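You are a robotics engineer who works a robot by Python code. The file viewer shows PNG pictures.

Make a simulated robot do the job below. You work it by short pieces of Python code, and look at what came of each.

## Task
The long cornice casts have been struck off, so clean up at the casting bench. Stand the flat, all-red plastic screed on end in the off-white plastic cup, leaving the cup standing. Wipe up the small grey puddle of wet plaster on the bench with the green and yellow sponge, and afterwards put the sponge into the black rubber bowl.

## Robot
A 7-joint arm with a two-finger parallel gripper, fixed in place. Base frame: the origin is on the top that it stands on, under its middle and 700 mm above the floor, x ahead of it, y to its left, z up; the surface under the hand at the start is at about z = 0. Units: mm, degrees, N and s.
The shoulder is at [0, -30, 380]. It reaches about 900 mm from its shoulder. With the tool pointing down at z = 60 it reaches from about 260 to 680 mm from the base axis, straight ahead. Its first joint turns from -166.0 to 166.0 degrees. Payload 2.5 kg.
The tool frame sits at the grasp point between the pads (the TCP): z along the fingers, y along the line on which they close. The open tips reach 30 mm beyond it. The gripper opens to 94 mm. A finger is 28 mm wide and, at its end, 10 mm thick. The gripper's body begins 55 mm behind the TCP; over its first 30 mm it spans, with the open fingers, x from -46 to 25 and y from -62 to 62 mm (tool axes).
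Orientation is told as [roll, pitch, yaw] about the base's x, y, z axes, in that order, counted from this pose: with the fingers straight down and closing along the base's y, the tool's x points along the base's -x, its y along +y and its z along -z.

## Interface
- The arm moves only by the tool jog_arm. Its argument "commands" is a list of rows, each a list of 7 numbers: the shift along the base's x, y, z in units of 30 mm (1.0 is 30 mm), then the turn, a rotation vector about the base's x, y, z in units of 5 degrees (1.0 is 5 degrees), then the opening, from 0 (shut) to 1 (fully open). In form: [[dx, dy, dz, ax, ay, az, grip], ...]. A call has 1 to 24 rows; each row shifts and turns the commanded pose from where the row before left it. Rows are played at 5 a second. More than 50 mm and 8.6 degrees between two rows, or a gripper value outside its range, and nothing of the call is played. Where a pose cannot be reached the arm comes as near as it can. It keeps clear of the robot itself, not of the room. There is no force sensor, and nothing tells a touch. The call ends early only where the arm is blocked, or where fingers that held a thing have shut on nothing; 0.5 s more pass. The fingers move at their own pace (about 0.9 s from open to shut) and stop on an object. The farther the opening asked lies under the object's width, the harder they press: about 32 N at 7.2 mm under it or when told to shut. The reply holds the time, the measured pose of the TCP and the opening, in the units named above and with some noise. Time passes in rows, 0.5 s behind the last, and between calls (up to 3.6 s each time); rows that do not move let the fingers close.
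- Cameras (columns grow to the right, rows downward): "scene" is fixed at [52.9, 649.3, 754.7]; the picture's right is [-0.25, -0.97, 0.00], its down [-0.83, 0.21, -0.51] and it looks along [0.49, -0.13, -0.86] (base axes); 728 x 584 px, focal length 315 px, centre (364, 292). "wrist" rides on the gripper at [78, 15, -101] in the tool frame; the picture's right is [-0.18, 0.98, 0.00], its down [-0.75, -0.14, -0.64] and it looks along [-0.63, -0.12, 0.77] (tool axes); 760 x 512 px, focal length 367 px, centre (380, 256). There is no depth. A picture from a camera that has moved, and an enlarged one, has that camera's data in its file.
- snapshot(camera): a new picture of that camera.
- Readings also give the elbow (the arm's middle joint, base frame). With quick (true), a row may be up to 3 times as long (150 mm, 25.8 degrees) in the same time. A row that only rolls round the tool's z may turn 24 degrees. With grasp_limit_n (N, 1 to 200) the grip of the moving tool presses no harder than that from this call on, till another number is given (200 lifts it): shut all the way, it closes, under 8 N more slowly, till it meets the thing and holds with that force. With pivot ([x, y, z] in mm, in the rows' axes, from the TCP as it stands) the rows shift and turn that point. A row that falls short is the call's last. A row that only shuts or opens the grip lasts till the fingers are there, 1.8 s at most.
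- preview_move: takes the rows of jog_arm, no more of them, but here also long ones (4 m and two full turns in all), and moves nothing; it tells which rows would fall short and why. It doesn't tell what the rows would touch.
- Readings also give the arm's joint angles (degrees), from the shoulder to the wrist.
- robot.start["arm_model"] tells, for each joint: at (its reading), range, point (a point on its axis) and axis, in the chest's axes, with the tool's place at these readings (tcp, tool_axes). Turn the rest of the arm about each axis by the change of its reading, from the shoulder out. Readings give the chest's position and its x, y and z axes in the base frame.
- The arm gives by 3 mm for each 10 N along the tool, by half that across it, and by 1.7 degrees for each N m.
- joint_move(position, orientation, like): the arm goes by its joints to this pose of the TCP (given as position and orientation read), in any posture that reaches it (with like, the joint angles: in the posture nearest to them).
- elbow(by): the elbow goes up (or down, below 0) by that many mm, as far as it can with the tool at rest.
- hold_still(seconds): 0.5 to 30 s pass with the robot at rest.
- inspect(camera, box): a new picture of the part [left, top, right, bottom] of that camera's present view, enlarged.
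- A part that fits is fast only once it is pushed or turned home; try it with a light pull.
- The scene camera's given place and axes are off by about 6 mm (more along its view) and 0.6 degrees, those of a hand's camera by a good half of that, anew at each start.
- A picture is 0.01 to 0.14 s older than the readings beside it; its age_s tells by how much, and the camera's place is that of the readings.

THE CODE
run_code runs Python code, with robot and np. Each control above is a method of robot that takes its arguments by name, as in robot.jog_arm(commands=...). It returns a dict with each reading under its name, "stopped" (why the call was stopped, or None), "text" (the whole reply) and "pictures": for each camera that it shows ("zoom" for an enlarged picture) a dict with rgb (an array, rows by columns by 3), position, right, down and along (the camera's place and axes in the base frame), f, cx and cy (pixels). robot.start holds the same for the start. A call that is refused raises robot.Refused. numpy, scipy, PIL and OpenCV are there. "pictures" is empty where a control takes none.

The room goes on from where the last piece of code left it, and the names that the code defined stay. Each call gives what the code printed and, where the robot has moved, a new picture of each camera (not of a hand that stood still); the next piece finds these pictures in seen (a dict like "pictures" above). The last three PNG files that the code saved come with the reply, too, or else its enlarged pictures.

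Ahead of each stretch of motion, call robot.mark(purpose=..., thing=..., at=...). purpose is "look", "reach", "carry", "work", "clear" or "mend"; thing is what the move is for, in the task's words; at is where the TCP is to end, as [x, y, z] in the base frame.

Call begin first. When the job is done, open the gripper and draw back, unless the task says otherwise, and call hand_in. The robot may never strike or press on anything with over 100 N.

Request:
begin()

```text
The code runs in /workdir/runs/start0.
t: 0.0
position: [309.7, 198.4, 323.1]
orientation: [0.0, 0.0, 0.0]
opening: 94.0
joint angles: [-36.3, 14.2, 0.2, 119.8, -0.1, 46.1, 36.5]
elbow: [101.5, 43.1, 726.6]
chest position: [0.9, 0.1, 378.5]
chest axes: [[1.0, -0.0004, 0.0], [0.0004, 1.0, 0.0], [0.0, 0.0, 1.0]]
at 0 s; pictures: scene, wrist
```

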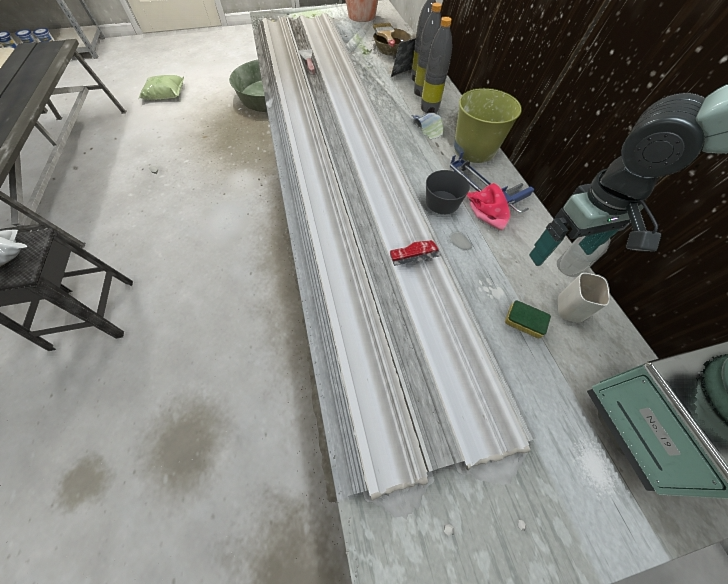

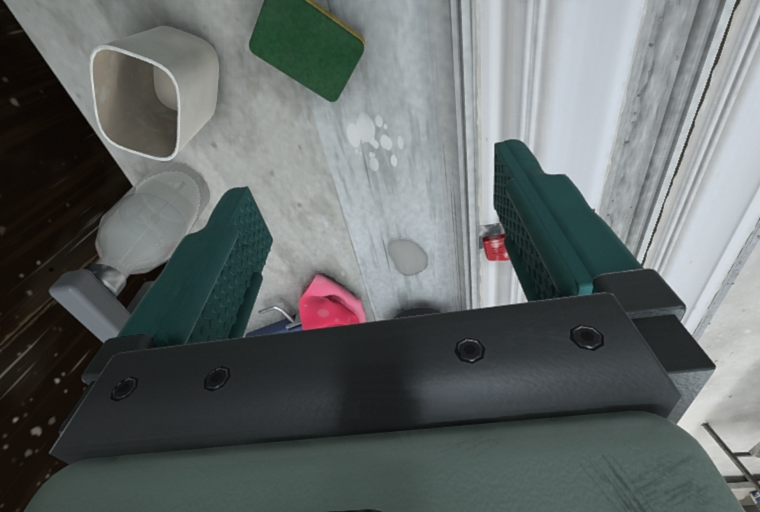

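```python
from PIL import Image
print(robot.start.keys())
print(robot.start['arm_model'])
for k,v in robot.start['pictures'].items():
    print(k,{a:b for a,b in v.items() if a!='rgb'})
def sv(p,n): Image.fromarray(p['rgb']).save(n)
Z={}
def zoom(cam,box,n):
    r=robot.inspect(camera=cam,box=box); p=r['pictures']['zoom']; Z[n]=p; sv(p,n+'.png'); print(n,p['rgb'].shape,{a:b for a,b in p.items() if a!='rgb'}); return p
zoom('scene',[370,215,470,295],'a')
zoom('scene',[490,230,630,350],'b')
zoom('scene',[400,140,540,260],'c')
```

```text
dict_keys(['stopped', 'text', 't', 'position', 'orientation', 'opening', 'joint angles', 'elbow', 'chest position', 'chest axes', 'pictures', 'arm_model'])
{'at': [-36.31, 14.17, 0.17, 119.76, -0.06, 46.08, 36.54], 'range': [[-164.0, 164.0], [-84.0, 118.0], [-147.0, 147.0], [2.0, 147.0], [-164.0, 164.0], [-115.0, 115.0], [-172.0, 172.0]], 'point': [[0.0, -30.0, -110.0], [0.0, -30.0, 0.0], [21.6, -14.1, 106.4], [101.2, 44.5, 345.5], [182.1, 104.3, 300.3], [309.7, 198.8, 147.3], [309.7, 198.8, 77.3]], 'axis': [[0.0, 0.0, -1.0], [-0.5921, 0.8059, 0.0], [0.1973, 0.1449, 0.9696], [-0.5944, 0.8041, 0.0007], [0.5789, 0.4285, -0.6937], [-0.595, 0.8037, -0.0001], [0.0, -0.0001, -1.0]], 'slides': [False, False, False, False, False, False, False], 'tcp': [309.7, 198.8, -57.7], 'tool_axes': [[-1.0, 0.0004, 0.0], [0.0004, 1.0, -0.0001], [0.0, -0.0001, -1.0]]}
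scene {'position': array([ 52.9, 649.3, 754.7]), 'right': array([-0.2464, -0.9692,  0.    ]), 'down': array([-0.835 ,  0.2123, -0.5076]), 'along': array([ 0.492 , -0.1251, -0.8616]), 'f': 314.8, 'cx': 364.0, 'cy': 292.0, 'age_s': 0.056}
wrist {'position': array([231.7, 211.7, 423.3]), 'right': array([ 1.835e-01,  9.831e-01, -2.000e-04]), 'down': array([ 0.7528, -0.1403,  0.6431]), 'along': array([ 0.6323, -0.1182, -0.7657]), 'f': 366.9, 'cx': 380.0, 'cy': 256.0, 'age_s': 0.047}
a (584, 728, 3) {'position': array([ 52.9, 649.3, 754.7]), 'right': array([-0.2464, -0.9692,  0.    ]), 'down': array([-0.835 ,  0.2123, -0.5076]), 'along': array([ 0.492 , -0.1251, -0.8616]), 'f': 2291.6, 'cx': -43.7, 'cy': 561.4, 'age_s': 0.056}
b (584, 728, 3) {'position': array([ 52.9, 649.3, 754.7]), 'right': array([-0.2464, -0.9692,  0.    ]), 'down': array([-0.835 ,  0.2123, -0.5076]), 'along': array([ 0.492 , -0.1251, -0.8616]), 'f': 1531.9, 'cx': -589.9, 'cy': 301.7, 'age_s': 0.056}
c (584, 728, 3) {'position': array([ 52.9, 649.3, 754.7]), 'right': array([-0.2464, -0.9692,  0.    ]), 'down': array([-0.835 ,  0.2123, -0.5076]), 'along': array([ 0.492 , -0.1251, -0.8616]), 'f': 1531.9, 'cx': -151.9, 'cy': 739.7, 'age_s': 0.056}
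at 0 s; pictures: a.png, b.png, c.png
```

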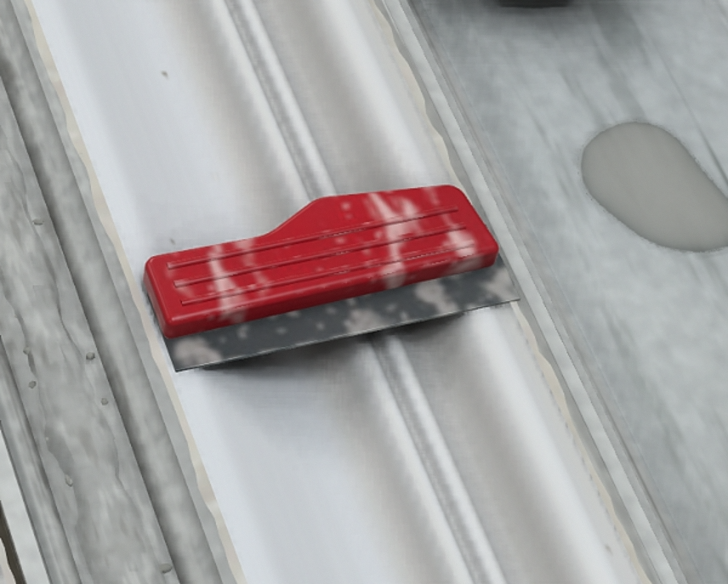

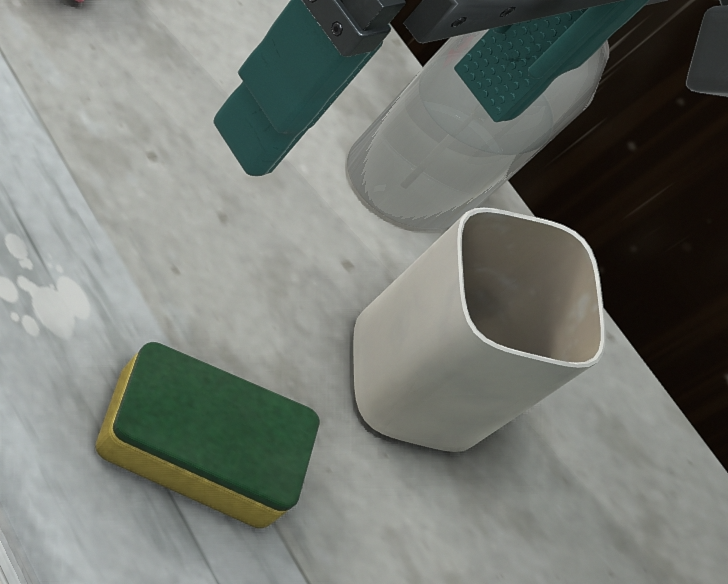

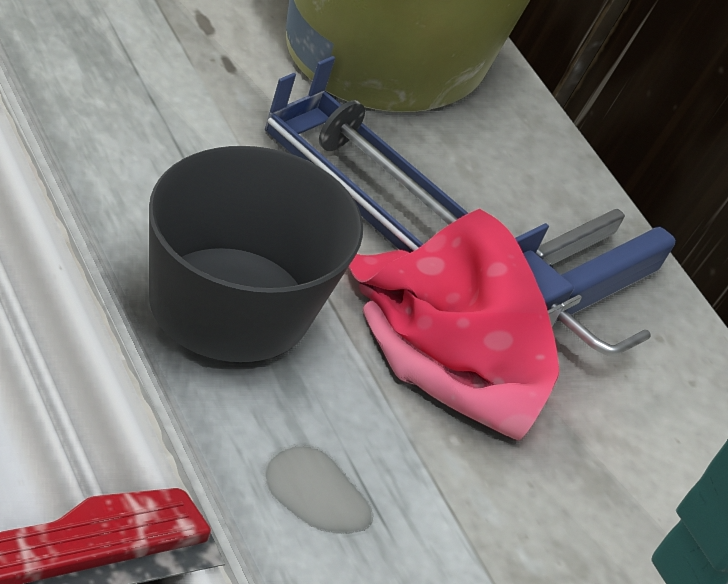

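```python
zoom('scene',[270,20,370,100],'d')
zoom('scene',[340,0,470,140],'e')
zoom('wrist',[440,190,560,290],'f')
```

```text
d (584, 728, 3) {'position': array([ 52.9, 649.3, 754.7]), 'right': array([-0.2464, -0.9692,  0.    ]), 'down': array([-0.835 ,  0.2123, -0.5076]), 'along': array([ 0.492 , -0.1251, -0.8616]), 'f': 2291.6, 'cx': 684.3, 'cy': 1981.0, 'age_s': 0.056}
e (584, 728, 3) {'position': array([ 52.9, 649.3, 754.7]), 'right': array([-0.2464, -0.9692,  0.    ]), 'down': array([-0.835 ,  0.2123, -0.5076]), 'along': array([ 0.492 , -0.1251, -0.8616]), 'f': 1313.1, 'cx': 193.0, 'cy': 1218.1, 'age_s': 0.056}
f (512, 760, 3) {'position': array([231.7, 211.7, 423.3]), 'right': array([ 1.835e-01,  9.831e-01, -2.000e-04]), 'down': array([ 0.7528, -0.1403,  0.6431]), 'along': array([ 0.6323, -0.1182, -0.7657]), 'f': 1878.3, 'cx': -234.4, 'cy': 337.9, 'age_s': 0.047}
at 0 s; pictures: d.png, e.png, f.png
```

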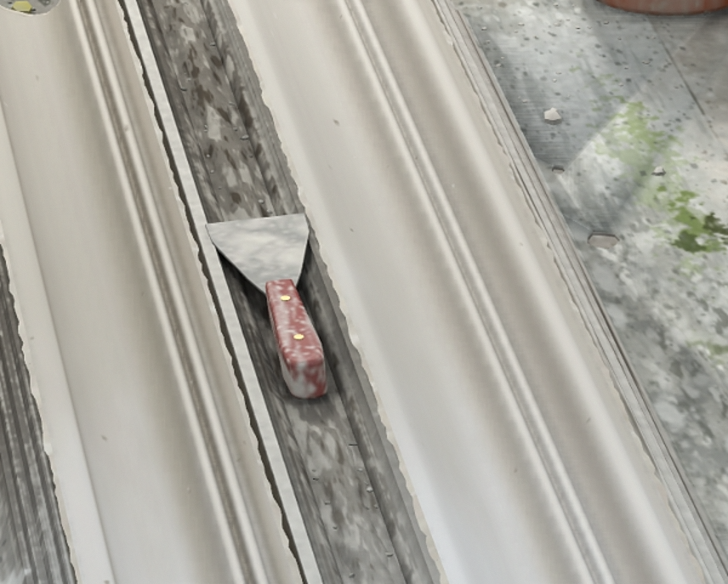

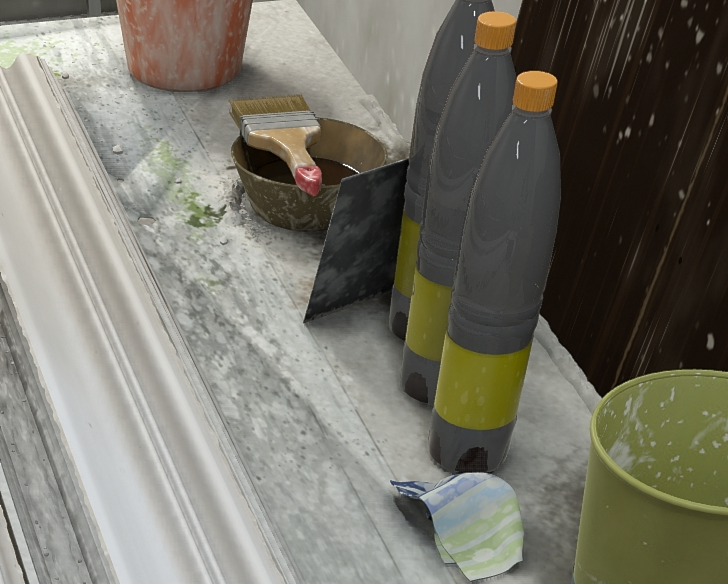

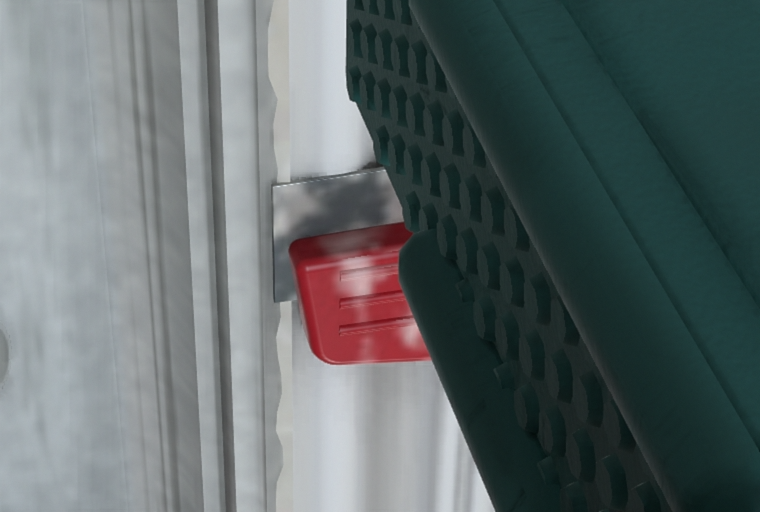

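```python
zoom('scene',[480,330,728,584],'g')
zoom('scene',[300,380,560,584],'h')
zoom('scene',[470,130,700,330],'i')
```

```text
g (584, 728, 3) {'position': array([ 52.9, 649.3, 754.7]), 'right': array([-0.2464, -0.9692,  0.    ]), 'down': array([-0.835 ,  0.2123, -0.5076]), 'along': array([ 0.492 , -0.1251, -0.8616]), 'f': 723.7, 'cx': -108.9, 'cy': -87.4, 'age_s': 0.056}
h (584, 728, 3) {'position': array([ 52.9, 649.3, 754.7]), 'right': array([-0.2464, -0.9692,  0.    ]), 'down': array([-0.835 ,  0.2123, -0.5076]), 'along': array([ 0.492 , -0.1251, -0.8616]), 'f': 881.4, 'cx': 179.2, 'cy': -233.6, 'age_s': 0.056}
i (584, 728, 3) {'position': array([ 52.9, 649.3, 754.7]), 'right': array([-0.2464, -0.9692,  0.    ]), 'down': array([-0.835 ,  0.2123, -0.5076]), 'along': array([ 0.492 , -0.1251, -0.8616]), 'f': 919.1, 'cx': -281.3, 'cy': 473.0, 'age_s': 0.056}
at 0 s; pictures: g.png, h.png, i.png
```

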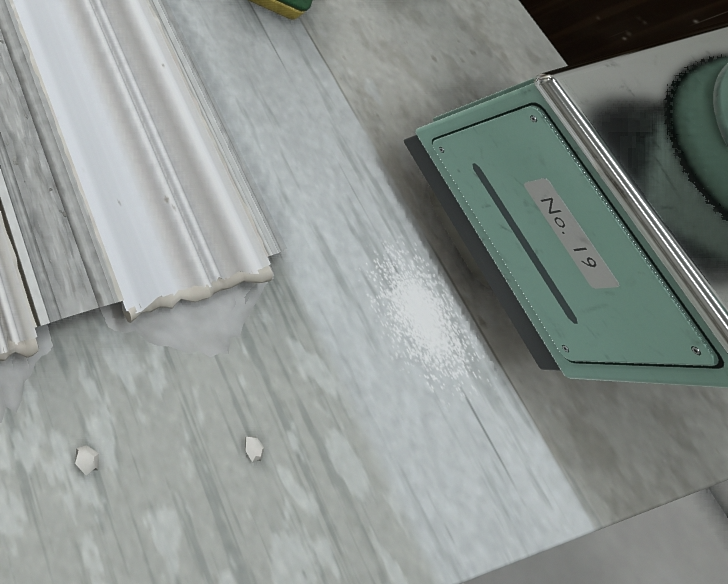

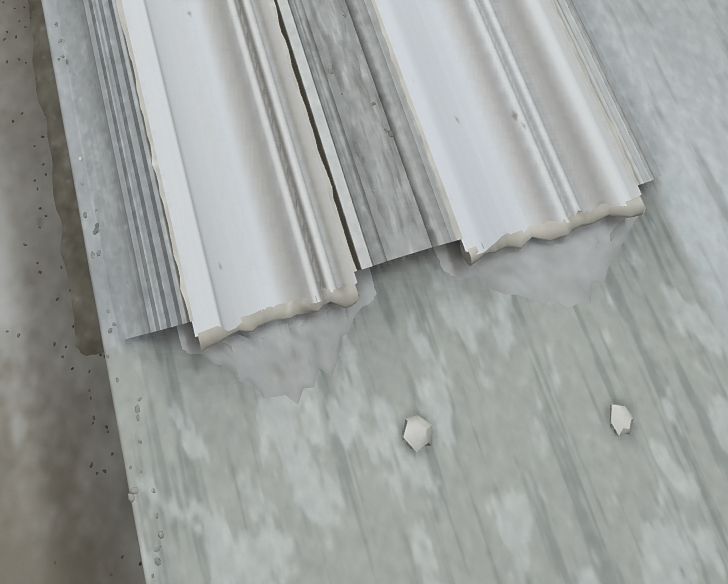

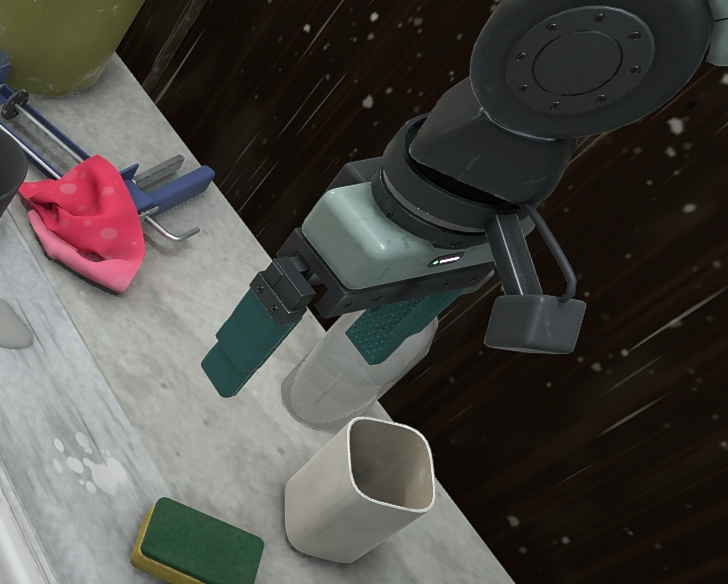

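```python
zoom('scene',[385,228,445,276],'j')
zoom('wrist',[60,0,380,215],'k')
zoom('scene',[220,0,420,160],'l')
```

```text
j (584, 728, 3) {'position': array([ 52.9, 649.3, 754.7]), 'right': array([-0.2464, -0.9692,  0.    ]), 'down': array([-0.835 ,  0.2123, -0.5076]), 'along': array([ 0.492 , -0.1251, -0.8616]), 'f': 3819.3, 'cx': -254.8, 'cy': 777.3, 'age_s': 0.056}
k (512, 760, 3) {'position': array([231.7, 211.7, 423.3]), 'right': array([ 1.835e-01,  9.831e-01, -2.000e-04]), 'down': array([ 0.7528, -0.1403,  0.6431]), 'along': array([ 0.6323, -0.1182, -0.7657]), 'f': 871.3, 'cx': 760.0, 'cy': 608.0, 'age_s': 0.047}
l (584, 728, 3) {'position': array([ 52.9, 649.3, 754.7]), 'right': array([-0.2464, -0.9692,  0.    ]), 'down': array([-0.835 ,  0.2123, -0.5076]), 'along': array([ 0.492 , -0.1251, -0.8616]), 'f': 1145.8, 'cx': 524.2, 'cy': 1062.9, 'age_s': 0.056}
at 0 s; pictures: j.png, k.png, l.png
```

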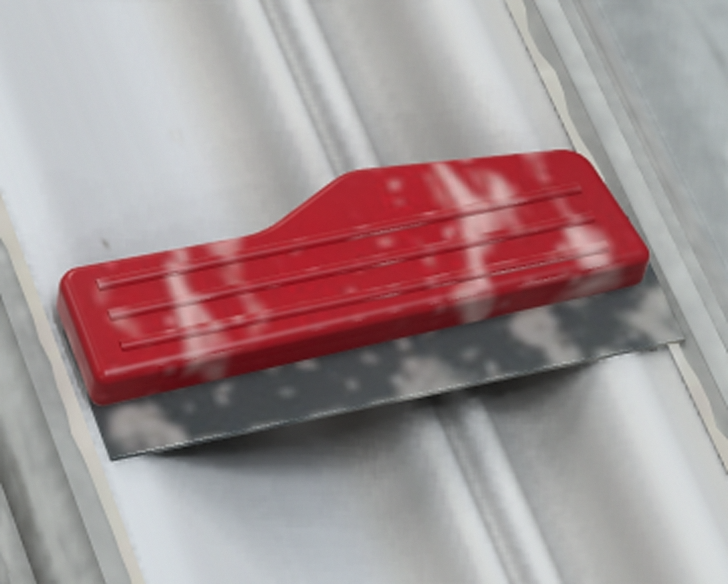

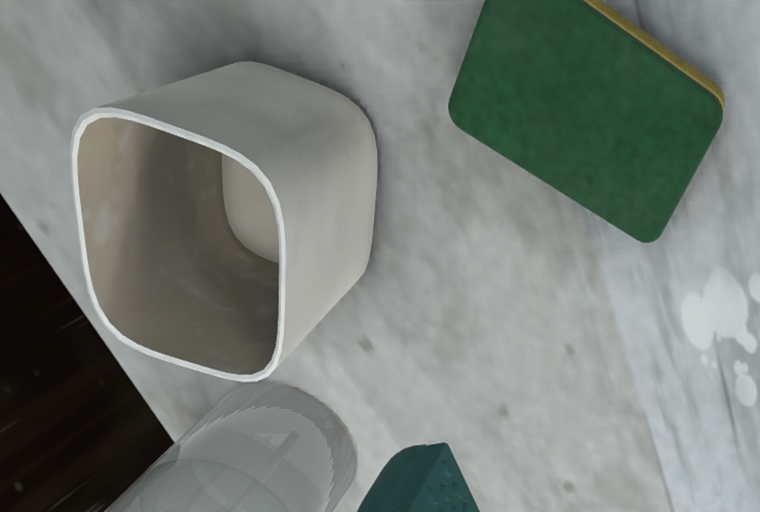

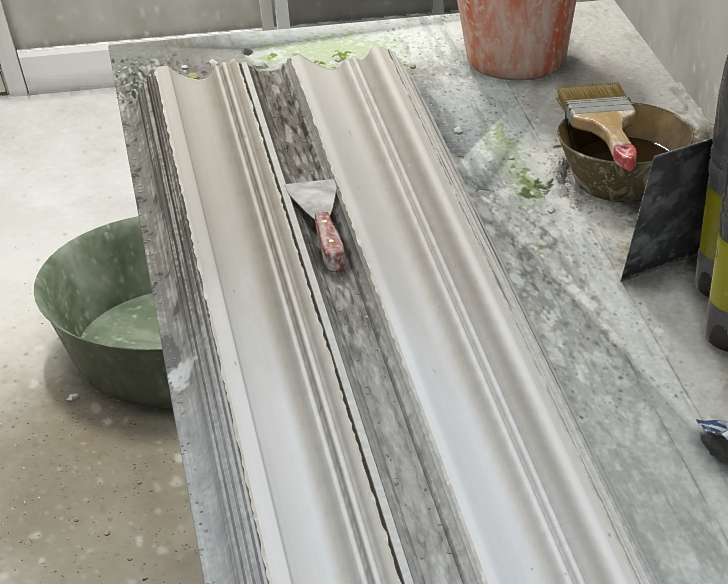

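```python
np.set_printoptions(precision=1,suppress=True)
S0=robot.start['pictures']['scene'];W0=robot.start['pictures']['wrist']
def ray(p,u,v):
    d=p['along']+p['right']*(u-p['cx'])/p['f']+p['down']*(v-p['cy'])/p['f']
    return np.array(p['position'],float),d/np.linalg.norm(d)
def onz(p,u,v,z):
    o,d=ray(p,u,v); return o+d*(z-o[2])/d[2]
def tri(*obs):
    A=np.zeros((3,3));b=np.zeros(3);rs=[]
    for p,u,v in obs:
        o,d=ray(p,u,v);M=np.eye(3)-np.outer(d,d);A+=M;b+=M@o;rs.append((o,M))
    X=np.linalg.solve(A,b);return X,[round(float(np.linalg.norm(M@(X-o))),1) for o,M in rs]
def proj(p,X):
    d=np.array(X,float)-p['position'];z=d@p['along']
    return np.array([p['cx']+p['f']*(d@p['right'])/z,p['cy']+p['f']*(d@p['down'])/z]).T
print('blade corner',tri((Z['j'],686,341),(Z['f'],273,185)))
print('handle corner near top',tri((Z['j'],645,255),(Z['f'],298,266)))
print('handle corner far top',tri((Z['j'],580,153),(Z['f'],320,361)))
print('puddle',tri((Z['c'],319,490),(W0,408,257)))
print('white blob',tri((Z['b'],58,303),(Z['k'],718,308)))
print('sponge far corner',tri((Z['b'],148,344),(Z['k'],651,241)))
print('sponge right corner',tri((Z['b'],318,414),(Z['k'],450,113)))
print('sponge left corner',tri((Z['b'],114,434),(Z['k'],722,110)))
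for n,(u,v) in dict(a=(686,341),b=(111,460),c=(60,275),d=(580,153),e=(645,255),f=(97,378),g=(352,170),h=(270,231)).items():
    print(n,onz(Z['j'],u,v,25),onz(Z['j'],u,v,35))
```

```text
blade corner (array([540. , 291.1,  14.3]), [1.6, 1.6])
handle corner near top (array([560.8, 295.6,  23.7]), [1.8, 1.8])
handle corner far top (array([592.7, 300.8,  26.9]), [2.2, 2.2])
puddle (array([612.9, 186.5, -30.2]), [2.8, 2.8])
white blob (array([405.7, 157.2, -38.8]), [3.3, 3.3])
sponge far corner (array([357.1, 135.6, -12.4]), [2.5, 2.5])
sponge right corner (array([289.9,  65.6,  -9.1]), [5.5, 5.5])
sponge left corner (array([309.2, 181.6, -11.3]), [3.2, 3.2])
a [531.1 296.9  25. ] [524.6 301.7  35. ]
b [531.8 439.5  25. ] [525.2 442.4  35. ]
c [586.7 435.5  25. ] [579.4 438.4  35. ]
d [591.4 301.   25. ] [584.  305.8  35. ]
e [557.8 297.   25. ] [550.9 301.8  35. ]
f [555.2 435.8  25. ] [548.3 438.7  35. ]
g [600.1 357.   25. ] [592.6 361.   35. ]
h [587.1 382.4  25. ] [579.8 386.   35. ]
at 0 s; pictures: none, as the robot has not moved
```

```python
def zoom(cam,box,n,save=True):
    r=robot.inspect(camera=cam,box=[int(round(b)) for b in box]); p=r['pictures']['zoom']; Z[n]=p
    if save: sv(p,n+'.png')
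    return p
zoom('scene',[520,210,610,282],'sf0')
zoom('wrist',[170,170,320,290],'wfl')
zoom('wrist',[460,125,610,245],'wfr')
```

```text
at 0 s; pictures: sf0.png, wfl.png, wfr.png
```

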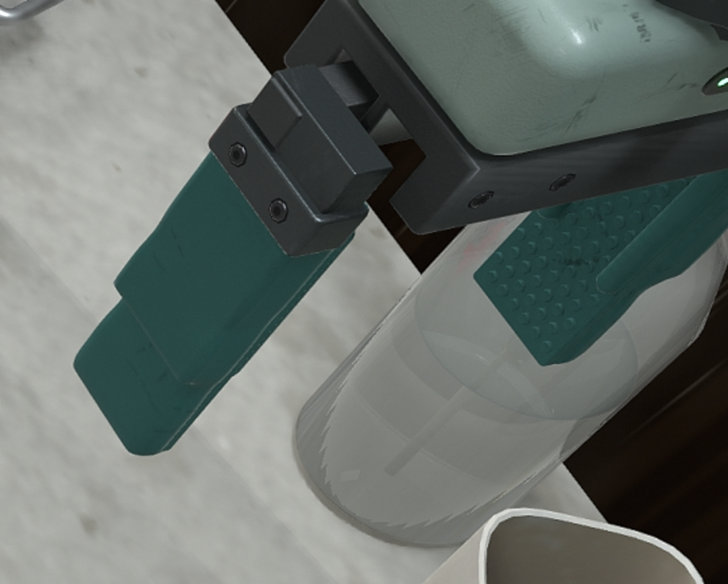

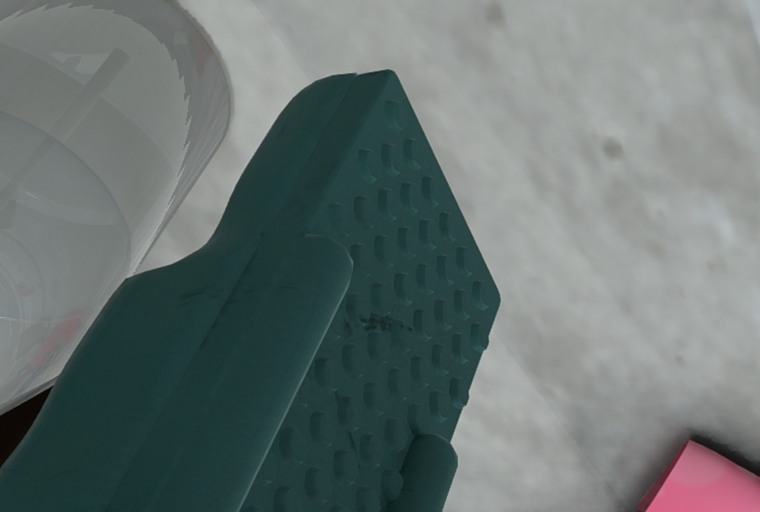

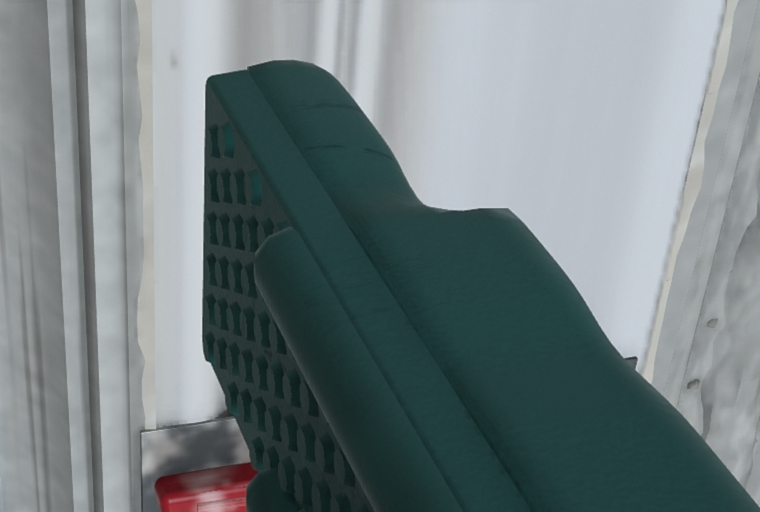

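```python
import cv2
from scipy.spatial.transform import Rotation as Rot
R0=np.diag([-1.,1,-1])
def Rt(o): return Rot.from_euler('xyz',o,degrees=True).as_matrix()@R0
P0=np.array(robot.start['position']);O0=np.array(robot.start['orientation'])
for x in(14,-14):
  for y in(-47,47,57):
    X=P0+Rt(O0)@[x,y,30]
    print(x,y,proj(Z['sf0'],X),proj(Z['wfl'],X),proj(Z['wfr'],X))
def ortho(p,x0,x1,y0,y1,z,s=2):
    # rows: x decreasing; cols: y decreasing
    xs=x1-np.arange(int((x1-x0)*s))/s; ys=y1-np.arange(int((y1-y0)*s))/s
    X,Y=np.meshgrid(xs,ys,indexing='ij');Pt=np.stack([X,Y,np.full_like(X,z)],-1).reshape(-1,3)
    uv=proj(p,Pt).reshape(X.shape+(2,)).astype(np.float32)-0.5
    return cv2.remap(p['rgb'],uv[...,0],uv[...,1],cv2.INTER_LINEAR)
zoom('scene',[430,200,590,330],'s1');zoom('wrist',[190,70,500,330],'w1')
a=ortho(Z['s1'],280,640,-40,280,0);b=ortho(Z['w1'],280,640,-40,280,0)
Image.fromarray(np.hstack([a,b])).save('o.png')
```

```text
14 -47 [595.7 338.3] [451.1  79. ] [-786.2  271. ]
14 47 [225.5 421.1] [1472.1  -96.1] [234.8  95.9]
14 57 [185.2 430.1] [1590.6 -116.4] [353.3  75.6]
-14 -47 [522.9 245.6] [554.  309.8] [-683.3  501.8]
-14 47 [160.1 324.5] [1465.   171.6] [227.7 363.6]
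-14 57 [120.6 333.1] [1569.7  155.7] [332.4 347.7]
at 0 s; pictures: s1.png, w1.png, o.png
```

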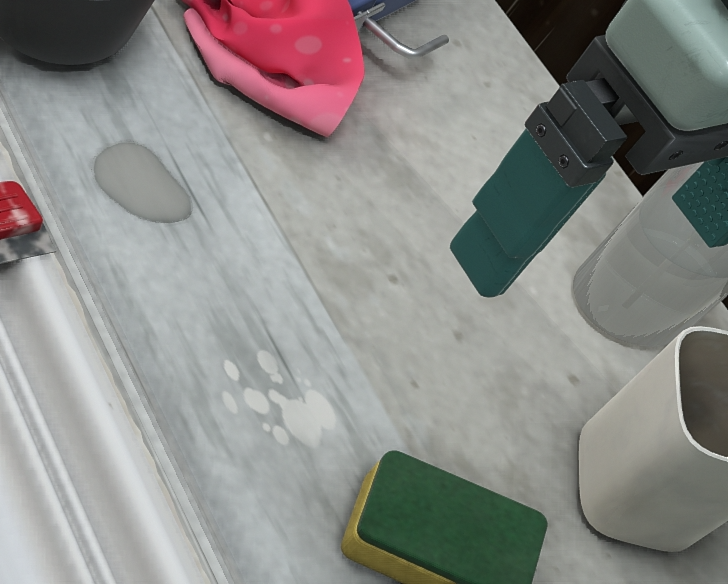

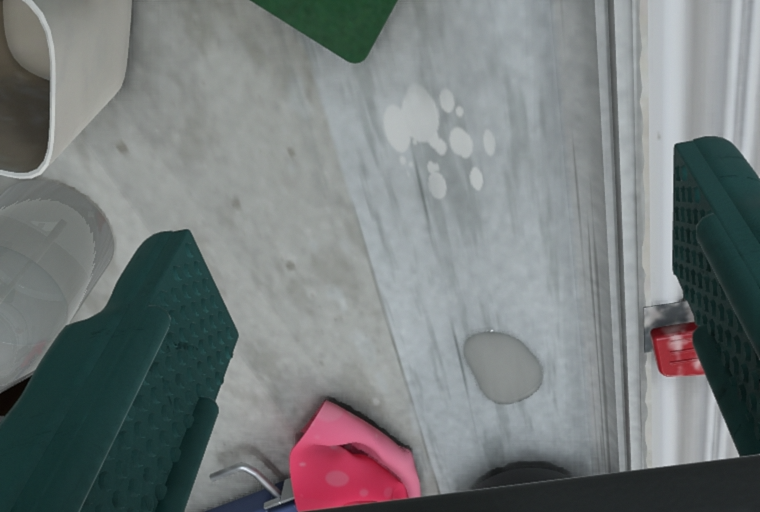

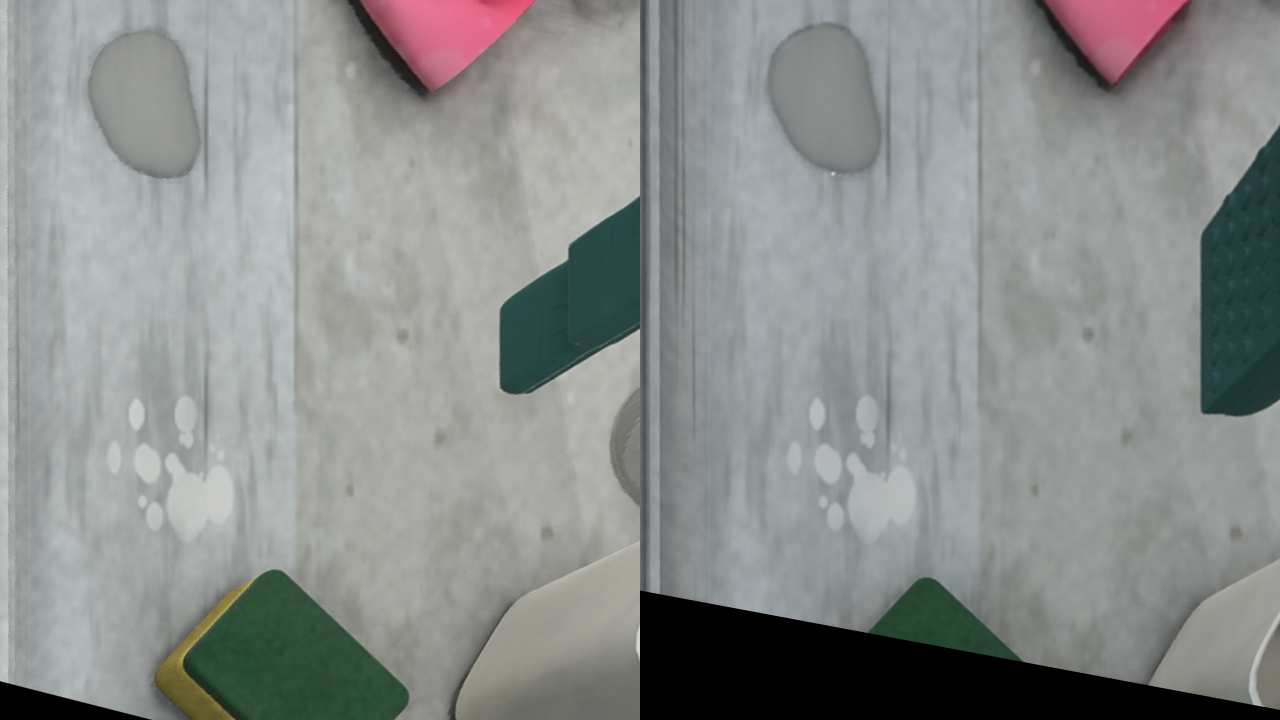

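```python
from scipy.optimize import least_squares
# match patches between the orthos
def gray(a): return cv2.cvtColor(a,cv2.COLOR_RGB2GRAY).astype(np.float32)
def match(a,b,u,v,du,dv,h=22,sr=10):
    t=gray(a)[v-h:v+h+1,u-h:u+h+1];s=gray(b)[v+dv-h-sr:v+dv+h+sr+1,u+du-h-sr:u+du+h+sr+1]
    r=cv2.matchTemplate(s,t,cv2.TM_CCOEFF_NORMED);j,i=np.unravel_index(r.argmax(),r.shape)
    def sub(a,b,c): return 0.5*(a-c)/(a-2*b+c)
    fi=sub(*r[j,i-1:i+2]) if 0<i<2*sr else 0;fj=sub(*r[j-1:j+2,i]) if 0<j<2*sr else 0
    return u+du-sr+i+fi,v+dv-sr+j+fj,r.max()
PTS={} # name -> dict(obs=[(pic,u,v,sig_px_native)], z=None or value)
def isw(p): return abs(p['position'][1]-649.3)>1 or abs(p['position'][2]-754.7)>1
for k,(u,v) in enumerate([(136,414),(186,414),(147,464),(154,516),(402,336),(439,437),(350,490),(547,533),(165,170),(125,45),(351,70),(220,500)]):
    u2,v2,c=match(a,b,u,v,43,-2)
    X1=[640-v/2,280-u/2,0];X2=[640-v2/2,280-u2/2,0];print(X1,np.array(X2),round(c,2))
    PTS['m%d'%k]=dict(obs=[(Z['s1'],*proj(Z['s1'],X1),0.2),(Z['w1'],*proj(Z['w1'],X2),0.3)],z=0.3)
FING=[] # (pic,u,v,P,O,opening,sx,sy,sig)
FING+=[(Z['wfl'],392,68,P0,O0,94,1,-1,1),(Z['wfl'],501,299,P0,O0,94,-1,-1,1),(Z['wfr'],207,76,P0,O0,94,1,1,1),(Z['wfr'],204,359,P0,O0,94,-1,1,1),
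(Z['sf0'],542,366,P0,O0,94,1,-1,.5),(Z['sf0'],473,275,P0,O0,94,-1,-1,.5)]
PTS['bl_r']=dict(obs=[(Z['j'],686,341,.2),(Z['f'],273,185,.4)],z=None)
PTS['bl_l']=dict(obs=[(Z['j'],111,460,.2),(Z['wfr'],637,357,.4)],z=None)
def corr(p,c):
    c=c[6:12] if isw(p) else c[:6]
    M=np.stack([p['right'],p['down'],p['along']],1)
    M2=M@Rot.from_rotvec(np.radians(c[3:])).as_matrix()
    q=dict(p);q['position']=p['position']+M@c[:3];q['right'],q['down'],q['along']=M2.T;return q
CAL=np.zeros(15)
def BA(verbose=True):
    global CAL,XS
    names=list(PTS)
    x0=[CAL]
    for n in names:
        o=PTS[n]['obs']
        x0.append(onz(corr(o[0][0],CAL),o[0][1],o[0][2],PTS[n]['z']) if PTS[n]['z'] is not None else tri(*[(corr(p,CAL),u,v) for p,u,v,s in o])[0])
    x0=np.concatenate(x0)
    def f(x):
        c=x[:15];r=[c/np.array([4,4,8,.45,.45,.45,2.5,2.5,4,.25,.25,.25,1,1.5,1])]
        for i,n in enumerate(names):
            X=x[15+3*i:18+3*i]
            for p,u,v,s in PTS[n]['obs']:
                sc=p['f']/(366.9 if isw(p) else 314.8)
                r.append((proj(corr(p,c),X)-[u,v])/sc/s)
            if PTS[n]['z'] is not None: r.append([(X[2]-PTS[n]['z'])/0.5])
        for p,u,v,P,O,op,sx,sy,s in FING:
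            X=P+Rt(O)@[sx*(14+c[12]),sy*(op/2+c[13]),30+c[14]];sc=p['f']/(366.9 if isw(p) else 314.8)
            r.append((proj(corr(p,c),X)-[u,v])/sc/s)
        return np.concatenate(r)
    s=least_squares(f,x0);CAL=s.x[:15];XS={n:s.x[15+3*i:18+3*i] for i,n in enumerate(names)}
    sd=np.sqrt(np.diag(np.linalg.inv(s.jac.T@s.jac)))
    with np.printoptions(precision=2):
        print('cal',CAL,'\nsd',sd[:15],'cost',s.cost,len(s.fun),'max',abs(s.fun).max())
    if verbose:
        for i,n in enumerate(names): print(n,XS[n],sd[15+3*i:18+3*i])
    return s
s=BA();print(s.fun[-12:])
def C(n): return corr(Z[n] if isinstance(n,str) else n,CAL)
```

```text
[433.0, 212.0, 0] [433.1 191.6   0. ] 0.99
[433.0, 187.0, 0] [433.2 166.1   0. ] 0.99
[408.0, 206.5, 0] [407.9 186.1   0. ] 1.0
[382.0, 203.0, 0] [381.7 182.5   0. ] 0.99
[472.0, 79.0, 0] [472.9  56.2   0. ] 0.99
[421.5, 60.5, 0] [422.   37.2   0. ] 0.99
[395.0, 105.0, 0] [395.1  82.6   0. ] 0.98
[373.5, 6.5, 0] [373.6 -17.9   0. ] 0.99
[555.0, 197.5, 0] [557.3 176.6   0. ] 0.92
[617.5, 217.5, 0] [620.9 196.8   0. ] 0.95
[605.0, 104.5, 0] [606.7  82.2   0. ] 1.0
[390.0, 170.0, 0] [390.1 149.    0. ] 1.0
cal [ 3.63 -2.54 -2.12  0.08  0.53 -0.32  3.66  0.61  1.98 -0.09  0.13 -0.09
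  0.11  0.87 -0.17] 
sd [2.78 2.32 3.86 0.18 0.19 0.16 0.61 0.81 2.   0.18 0.2  0.16 0.27 0.69
 0.94] cost 7.285809453516736 95 max 1.4651116259446646
m0 [435.8 195.7   0.3] [1.4 1.2 0.5]
m1 [435.9 170.2   0.3] [1.4 1.2 0.5]
m2 [410.6 190.1   0.3] [1.3 1.1 0.5]
m3 [384.5 186.5   0.3] [1.3 1.1 0.5]
m4 [475.9  60.6   0.3] [1.5 1.4 0.5]
m5 [425.1  41.6   0.3] [1.4 1.4 0.5]
m6 [398.1  86.8   0.3] [1.3 1.2 0.5]
m7 [376.8 -13.4   0.3] [1.4 1.6 0.5]
m8 [559.5 181.    0.3] [1.8 1.4 0.5]
m9 [622.7 201.3   0.3] [2.1 1.5 0.5]
m10 [609.7  86.8   0.3] [2.  1.6 0.5]
m11 [392.8 153.    0.3] [1.3 1.1 0.5]
bl_r [524.1 290.   40.9] [1.7 1.4 1.3]
bl_l [524.2 430.9  39.9] [1.8 1.8 1.4]
[-0.1 -0.4  0.3  0.9  0.2  0.5 -0.3 -1.3  0.1 -0.  -0.4 -0.6]
at 0 s; pictures: none, as the robot has not moved
```

```python
zoom('scene',[545,262,625,326],'cs');zoom('wrist',[60,15,270,165],'cw');zoom('scene',[455,415,545,487],'ce')
for z in (40,48,52,55):
  print(z,[onz(C('j'),u,v,z)[:2] for u,v in [(66,272),(578,152),(645,252),(97,378),(352,170),(270,231),(100,405),(645,280)]])
print(tri((C('j'),581,187),(C('f'),340,329)),tri((C('j'),595,218),(C('f'),340,302)),tri((C('j'),607,248),(C('f'),340,275)))
print(onz(C('f'),274,302,40.5))
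```

```text
40 [array([579.1, 425.2]), array([584.7, 294. ]), array([552. , 289.3]), array([547.5, 427.2]), array([592.4, 349.1]), array([579.3, 374.3]), array([539.9, 428.8]), array([544.1, 292.3])]
48 [array([573.2, 427.7]), array([578.8, 297.9]), array([546.4, 293.2]), array([542. , 429.6]), array([586.4, 352.4]), array([573.5, 377.3]), array([534.5, 431.2]), array([538.6, 296.2])]
52 [array([570.3, 428.9]), array([575.8, 299.8]), array([543.6, 295.2]), array([539.3, 430.8]), array([583.4, 354.1]), array([570.5, 378.8]), array([531.8, 432.4]), array([535.9, 298.2])]
55 [array([568.1, 429.8]), array([573.6, 301.3]), array([541.5, 296.7]), array([537.2, 431.7]), array([581.1, 355.3]), array([568.3, 380. ]), array([529.8, 433.3]), array([533.8, 299.7])]
(array([563.9, 303.9,  53.6]), [0.4, 0.4]) (array([554.7, 303.8,  53.4]), [0.2, 0.2]) (array([546.2, 303.9,  52.8]), [0.1, 0.1])
[562.5 290.   40.5]
at 0 s; pictures: cs.png, cw.png, ce.png
```

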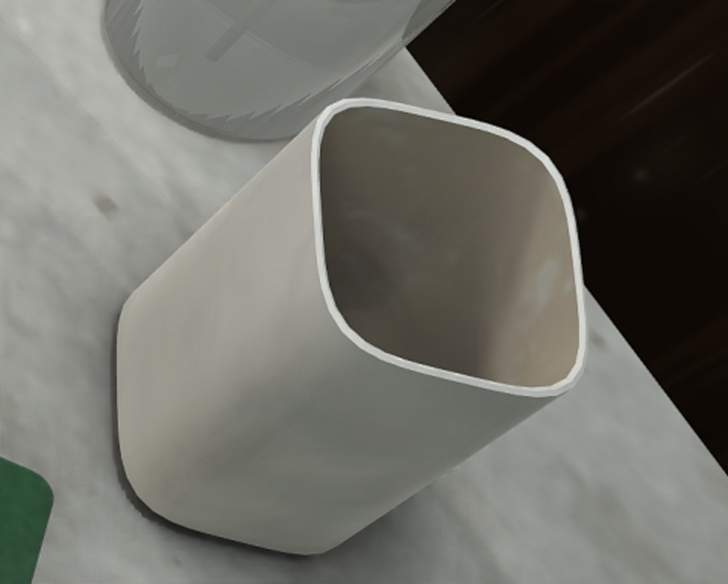

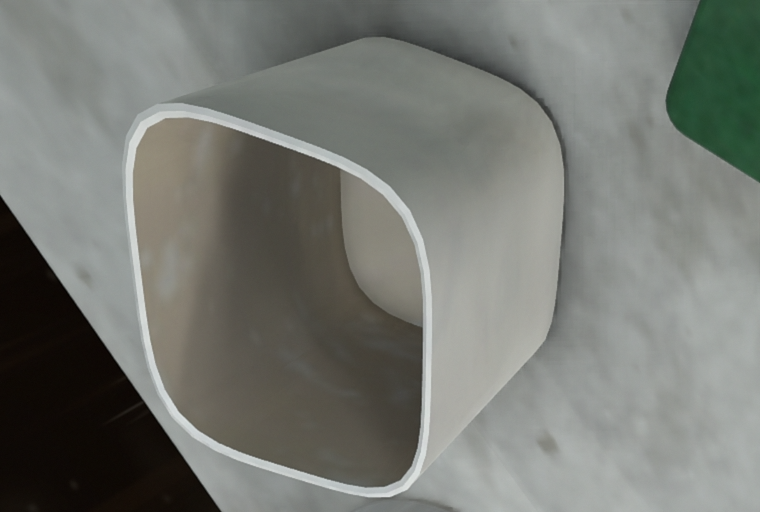

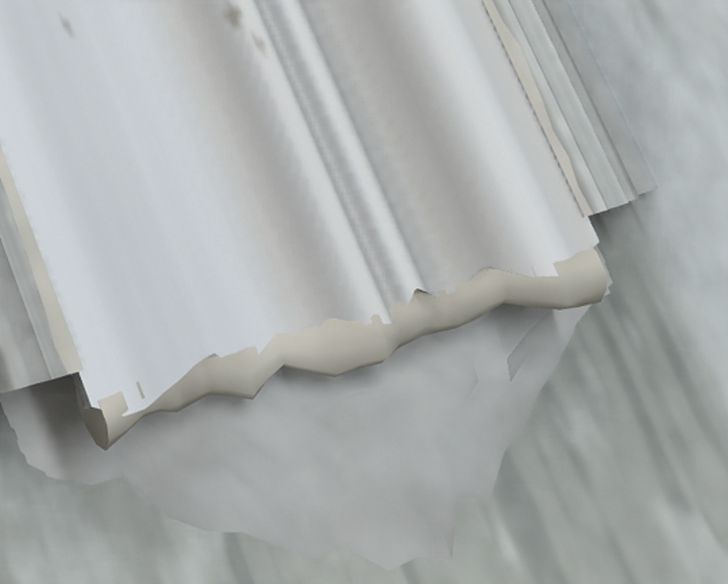

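```python
rs=[(316,140),(325,114),(350,102),(390,106),(450,119),(505,132),(540,155),(564,195),(576,250),(583,320),(581,365),(565,386),(535,392),(480,384),(410,366),(365,346),(337,318),(322,270),(316,200)]
rw=[(129,160),(135,128),(160,110),(200,113),(260,132),(330,158),(380,185),(410,220),(426,275),(427,350),(425,440),(415,475),(385,493),(340,489),(270,466),(210,442),(175,410),(150,360),(136,260)]
def sq(X,c,hw,ang,n):
    d=X[:,:2]-c;ca,sa=np.cos(ang),np.sin(ang);a=d@[ca,sa];b=d@[-sa,ca]
    return (abs(a/hw[0])**n+abs(b/hw[1])**n)**(1/n)*np.mean(hw)-np.mean(hw)
def f(x):
    X=np.array([onz(C('cs'),u,v,x[0]) for u,v in rs]+[onz(C('cw'),u,v,x[0]) for u,v in rw])
    return sq(X,x[1:3],x[3:5],x[5],x[6])
s=least_squares(f,[115,290,5,38,38,0.5,4]);print(s.x,np.degrees(s.x[5]),s.fun.std());CUP=s.x
h=s.x[0]
Image.fromarray(np.vstack([np.hstack([ortho(C(n),230,350,-60,60,z,4) for n in('cs','cw')]) for z in (h,0)])).save('o.png')
zoom('scene',[290,0,345,44],'cf')
zoom('wrist',[430,0,730,200],'cw2')
```

```text
[105.2 299.6  -5.2  33.1  43.1   1.    4. ] 59.40339933873907 0.25593525640239795
at 0 s; pictures: o.png, cf.png, cw2.png
```

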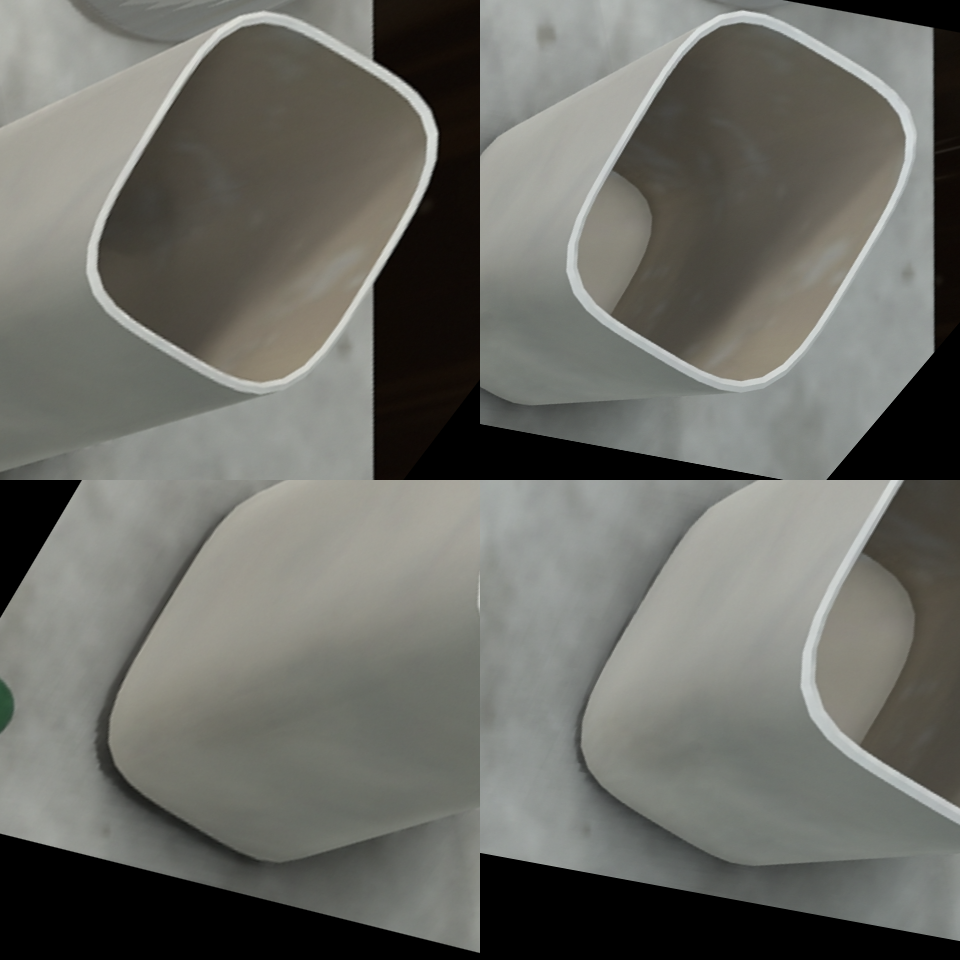

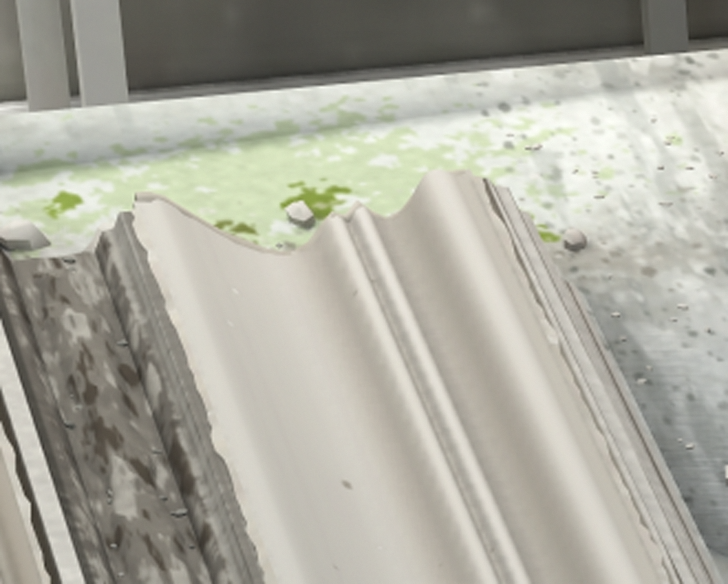

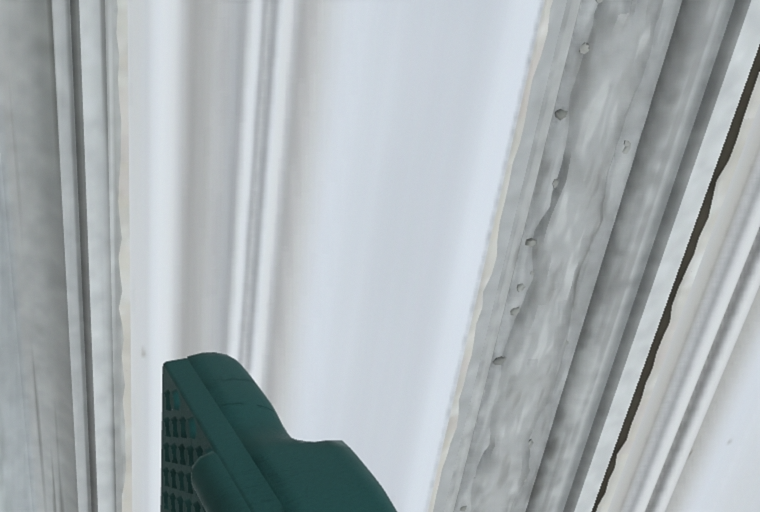

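```python
def onpl(p,u,v,ax,val):
    o,d=ray(p,u,v); return o+d*(val-o[ax])/d[ax]
print(onz(C('cf'),137,198,40),onz(C('cf'),478,176,40),onz(C('cf'),435,172,40))
xe=onz(C('cf'),137,198,40)[0]
for u,v in [(137,198),(155,199),(200,222),(250,245),(285,254),(310,238),(330,217),(345,217),(358,206),(385,217),(405,205),(430,172),(478,176)]:
    print(onpl(C('cf'),u,v,0,xe))
zoom('wrist',[20,140,240,350],'bw');zoom('scene',[415,160,485,220],'bo');zoom('scene',[495,290,560,342],'sp')
```

```text
[2259.6  437.4   40. ] [2251.3  295.3   40. ] [2259.2  312.1   40. ]
[2259.6  437.4   40. ]
[2259.6  430.    39.2]
[2259.6  412.5   30.3]
[2259.6  392.8   21.3]
[2259.6  378.5   17.2]
[2259.6  367.2   21.8]
[2259.6  357.9   28.2]
[2259.6  351.6   27.7]
[2259.6  345.7   31. ]
[2259.6  334.8   26.5]
[2259.6  325.9   29.9]
[2259.6  314.2   40. ]
[2259.6  294.    37.3]
at 0 s; pictures: bw.png, bo.png, sp.png
```

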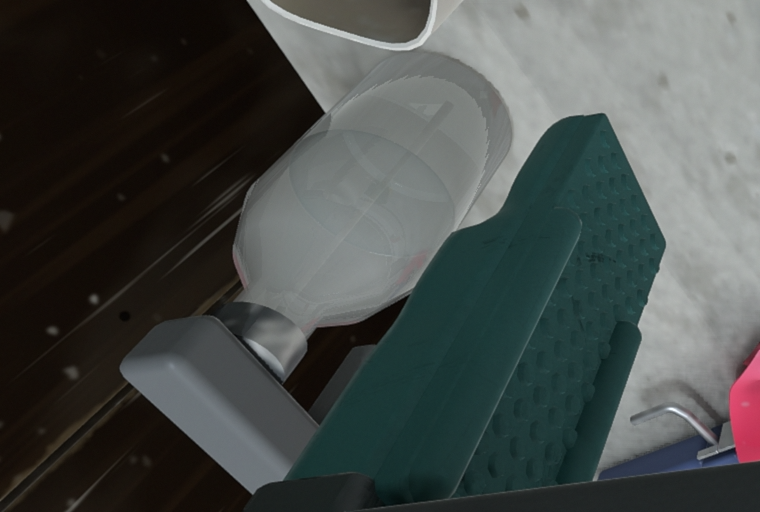

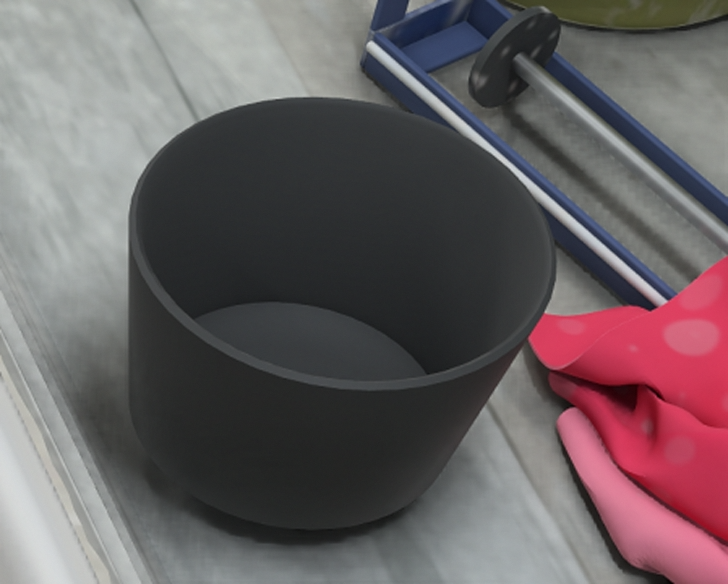

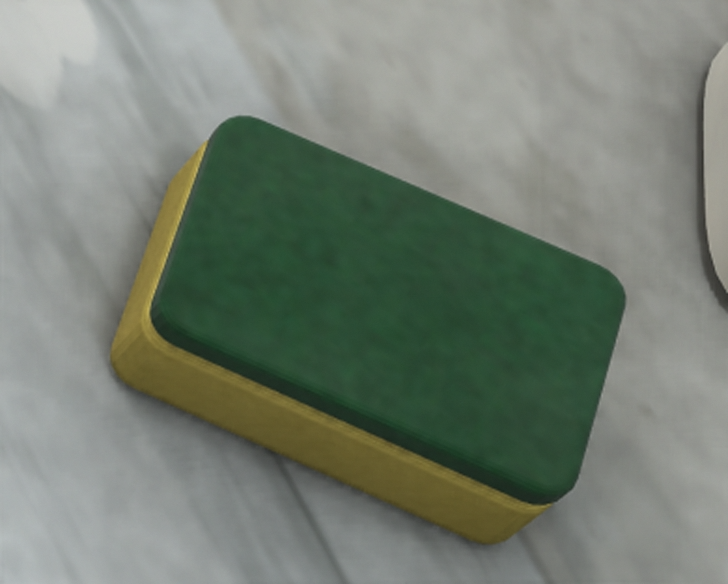

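```python
from scipy.interpolate import CubicSpline
from scipy.spatial.transform import Slerp
CMD=dict(P=P0.copy(),R=Rt(O0),g=1.0)
def axes(x,z):
    x=np.array(x,float);z=np.array(z,float);x/=np.linalg.norm(x);z/=np.linalg.norm(z);return np.stack([x,np.cross(z,x),z],1)
def rz(a): return Rot.from_euler('z',a,degrees=True).as_matrix()
def rx(a): return Rot.from_euler('x',a,degrees=True).as_matrix()
def ry(a): return Rot.from_euler('y',a,degrees=True).as_matrix()
from scipy.ndimage import gaussian_filter1d
def plan(wps,v=36,w=7,blend=18,start=None,ramp=2.5):
    """wps: list of (P,R,g). Rounded polyline with eased start and stop. v mm/row, w deg/row"""
    st=start or CMD
    Ps=[st['P']];Rs=[st['R']];gs=[st['g']]
    for P,R,g in wps:
        Ps.append(np.array(P,float));Rs.append(Rs[-1] if R is None else R);gs.append(gs[-1] if g is None else g)
    Ps=np.array(Ps);RR=Rot.from_matrix(np.array(Rs))
    d=[max(np.linalg.norm(Ps[i+1]-Ps[i])/v,np.degrees((RR[i+1]*RR[i].inv()).magnitude())/w,1e-3) for i in range(len(Ps)-1)]
    T=np.r_[0,np.cumsum(d)];tt=np.linspace(0,T[-1],801)
    PP=np.stack([np.interp(tt,T,Ps[:,k]) for k in range(3)],1)
    if len(Ps)>2 and blend>0:
        sg=min(blend/v/(tt[1]),200);E=np.vstack([2*PP[0]-PP[:0:-1],PP,2*PP[-1]-PP[-2::-1]]);PP=gaussian_filter1d(E,sg,axis=0)[800:1601]
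    n=int(np.ceil(T[-1]+ramp));k=np.arange(n)+0.5
    sp=np.minimum(1,np.minimum(k,n-k)/ramp);s=np.cumsum(sp)/sp.sum()*T[-1];s=np.clip(s,0,T[-1])
    sl=Slerp(T,RR)
    return [(np.array([np.interp(a,tt,PP[:,k]) for k in range(3)]),sl(a).as_matrix(),float(np.interp(a,T,gs))) for a in s]
def rows(tr,start=None):
    st=start or CMD;P,R=st['P'],st['R'];out=[]
    for P2,R2,g in tr:
        out.append([*((P2-P)/30),*(np.degrees(Rot.from_matrix(R2@R.T).as_rotvec())/5),g]);P,R=P2,R2
    return [[float(x) for x in r] for r in out]
def run(tr,**kw):
    global LAST
    assert len(tr)<=24,len(tr)
    r=robot.jog_arm(commands=rows(tr),**kw);LAST=r
    CMD.update(P=tr[-1][0].copy(),R=tr[-1][1],g=tr[-1][2])
    print(r['text']);print('cmd',CMD['P'],'err',np.array(r['position'])-CMD['P'],np.degrees(Rot.from_matrix(Rt(r['orientation'])@CMD['R'].T).as_rotvec()),'stopped',r['stopped'])
    return r
RG=rx(25)@rz(90)@R0
print(RG.round(2).tolist())
PG=np.array([560.5,300.5,75.3]);PRE=PG-45*RG[:,2]
tr=plan([(PRE,RG,66/94)]);print(len(tr))
print(robot.preview_move(commands=rows(tr))['text'])
RC=rz(-10)@rx(-90)@RG
print(robot.preview_move(commands=rows([(PRE,RG,.7),(PG,RG,.7),(PG+[0,0,80],RG,.7),(np.array([300,40,290]),RC,.7),(np.array([303,18,136]),RC,.7)]))['text'])
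```

```text
[[-0.0, -1.0, 0.0], [-0.91, 0.0, 0.42], [-0.42, 0.0, -0.91]]
16
every row is in reach
every row is in reach
at 0 s; pictures: scene, wrist
```

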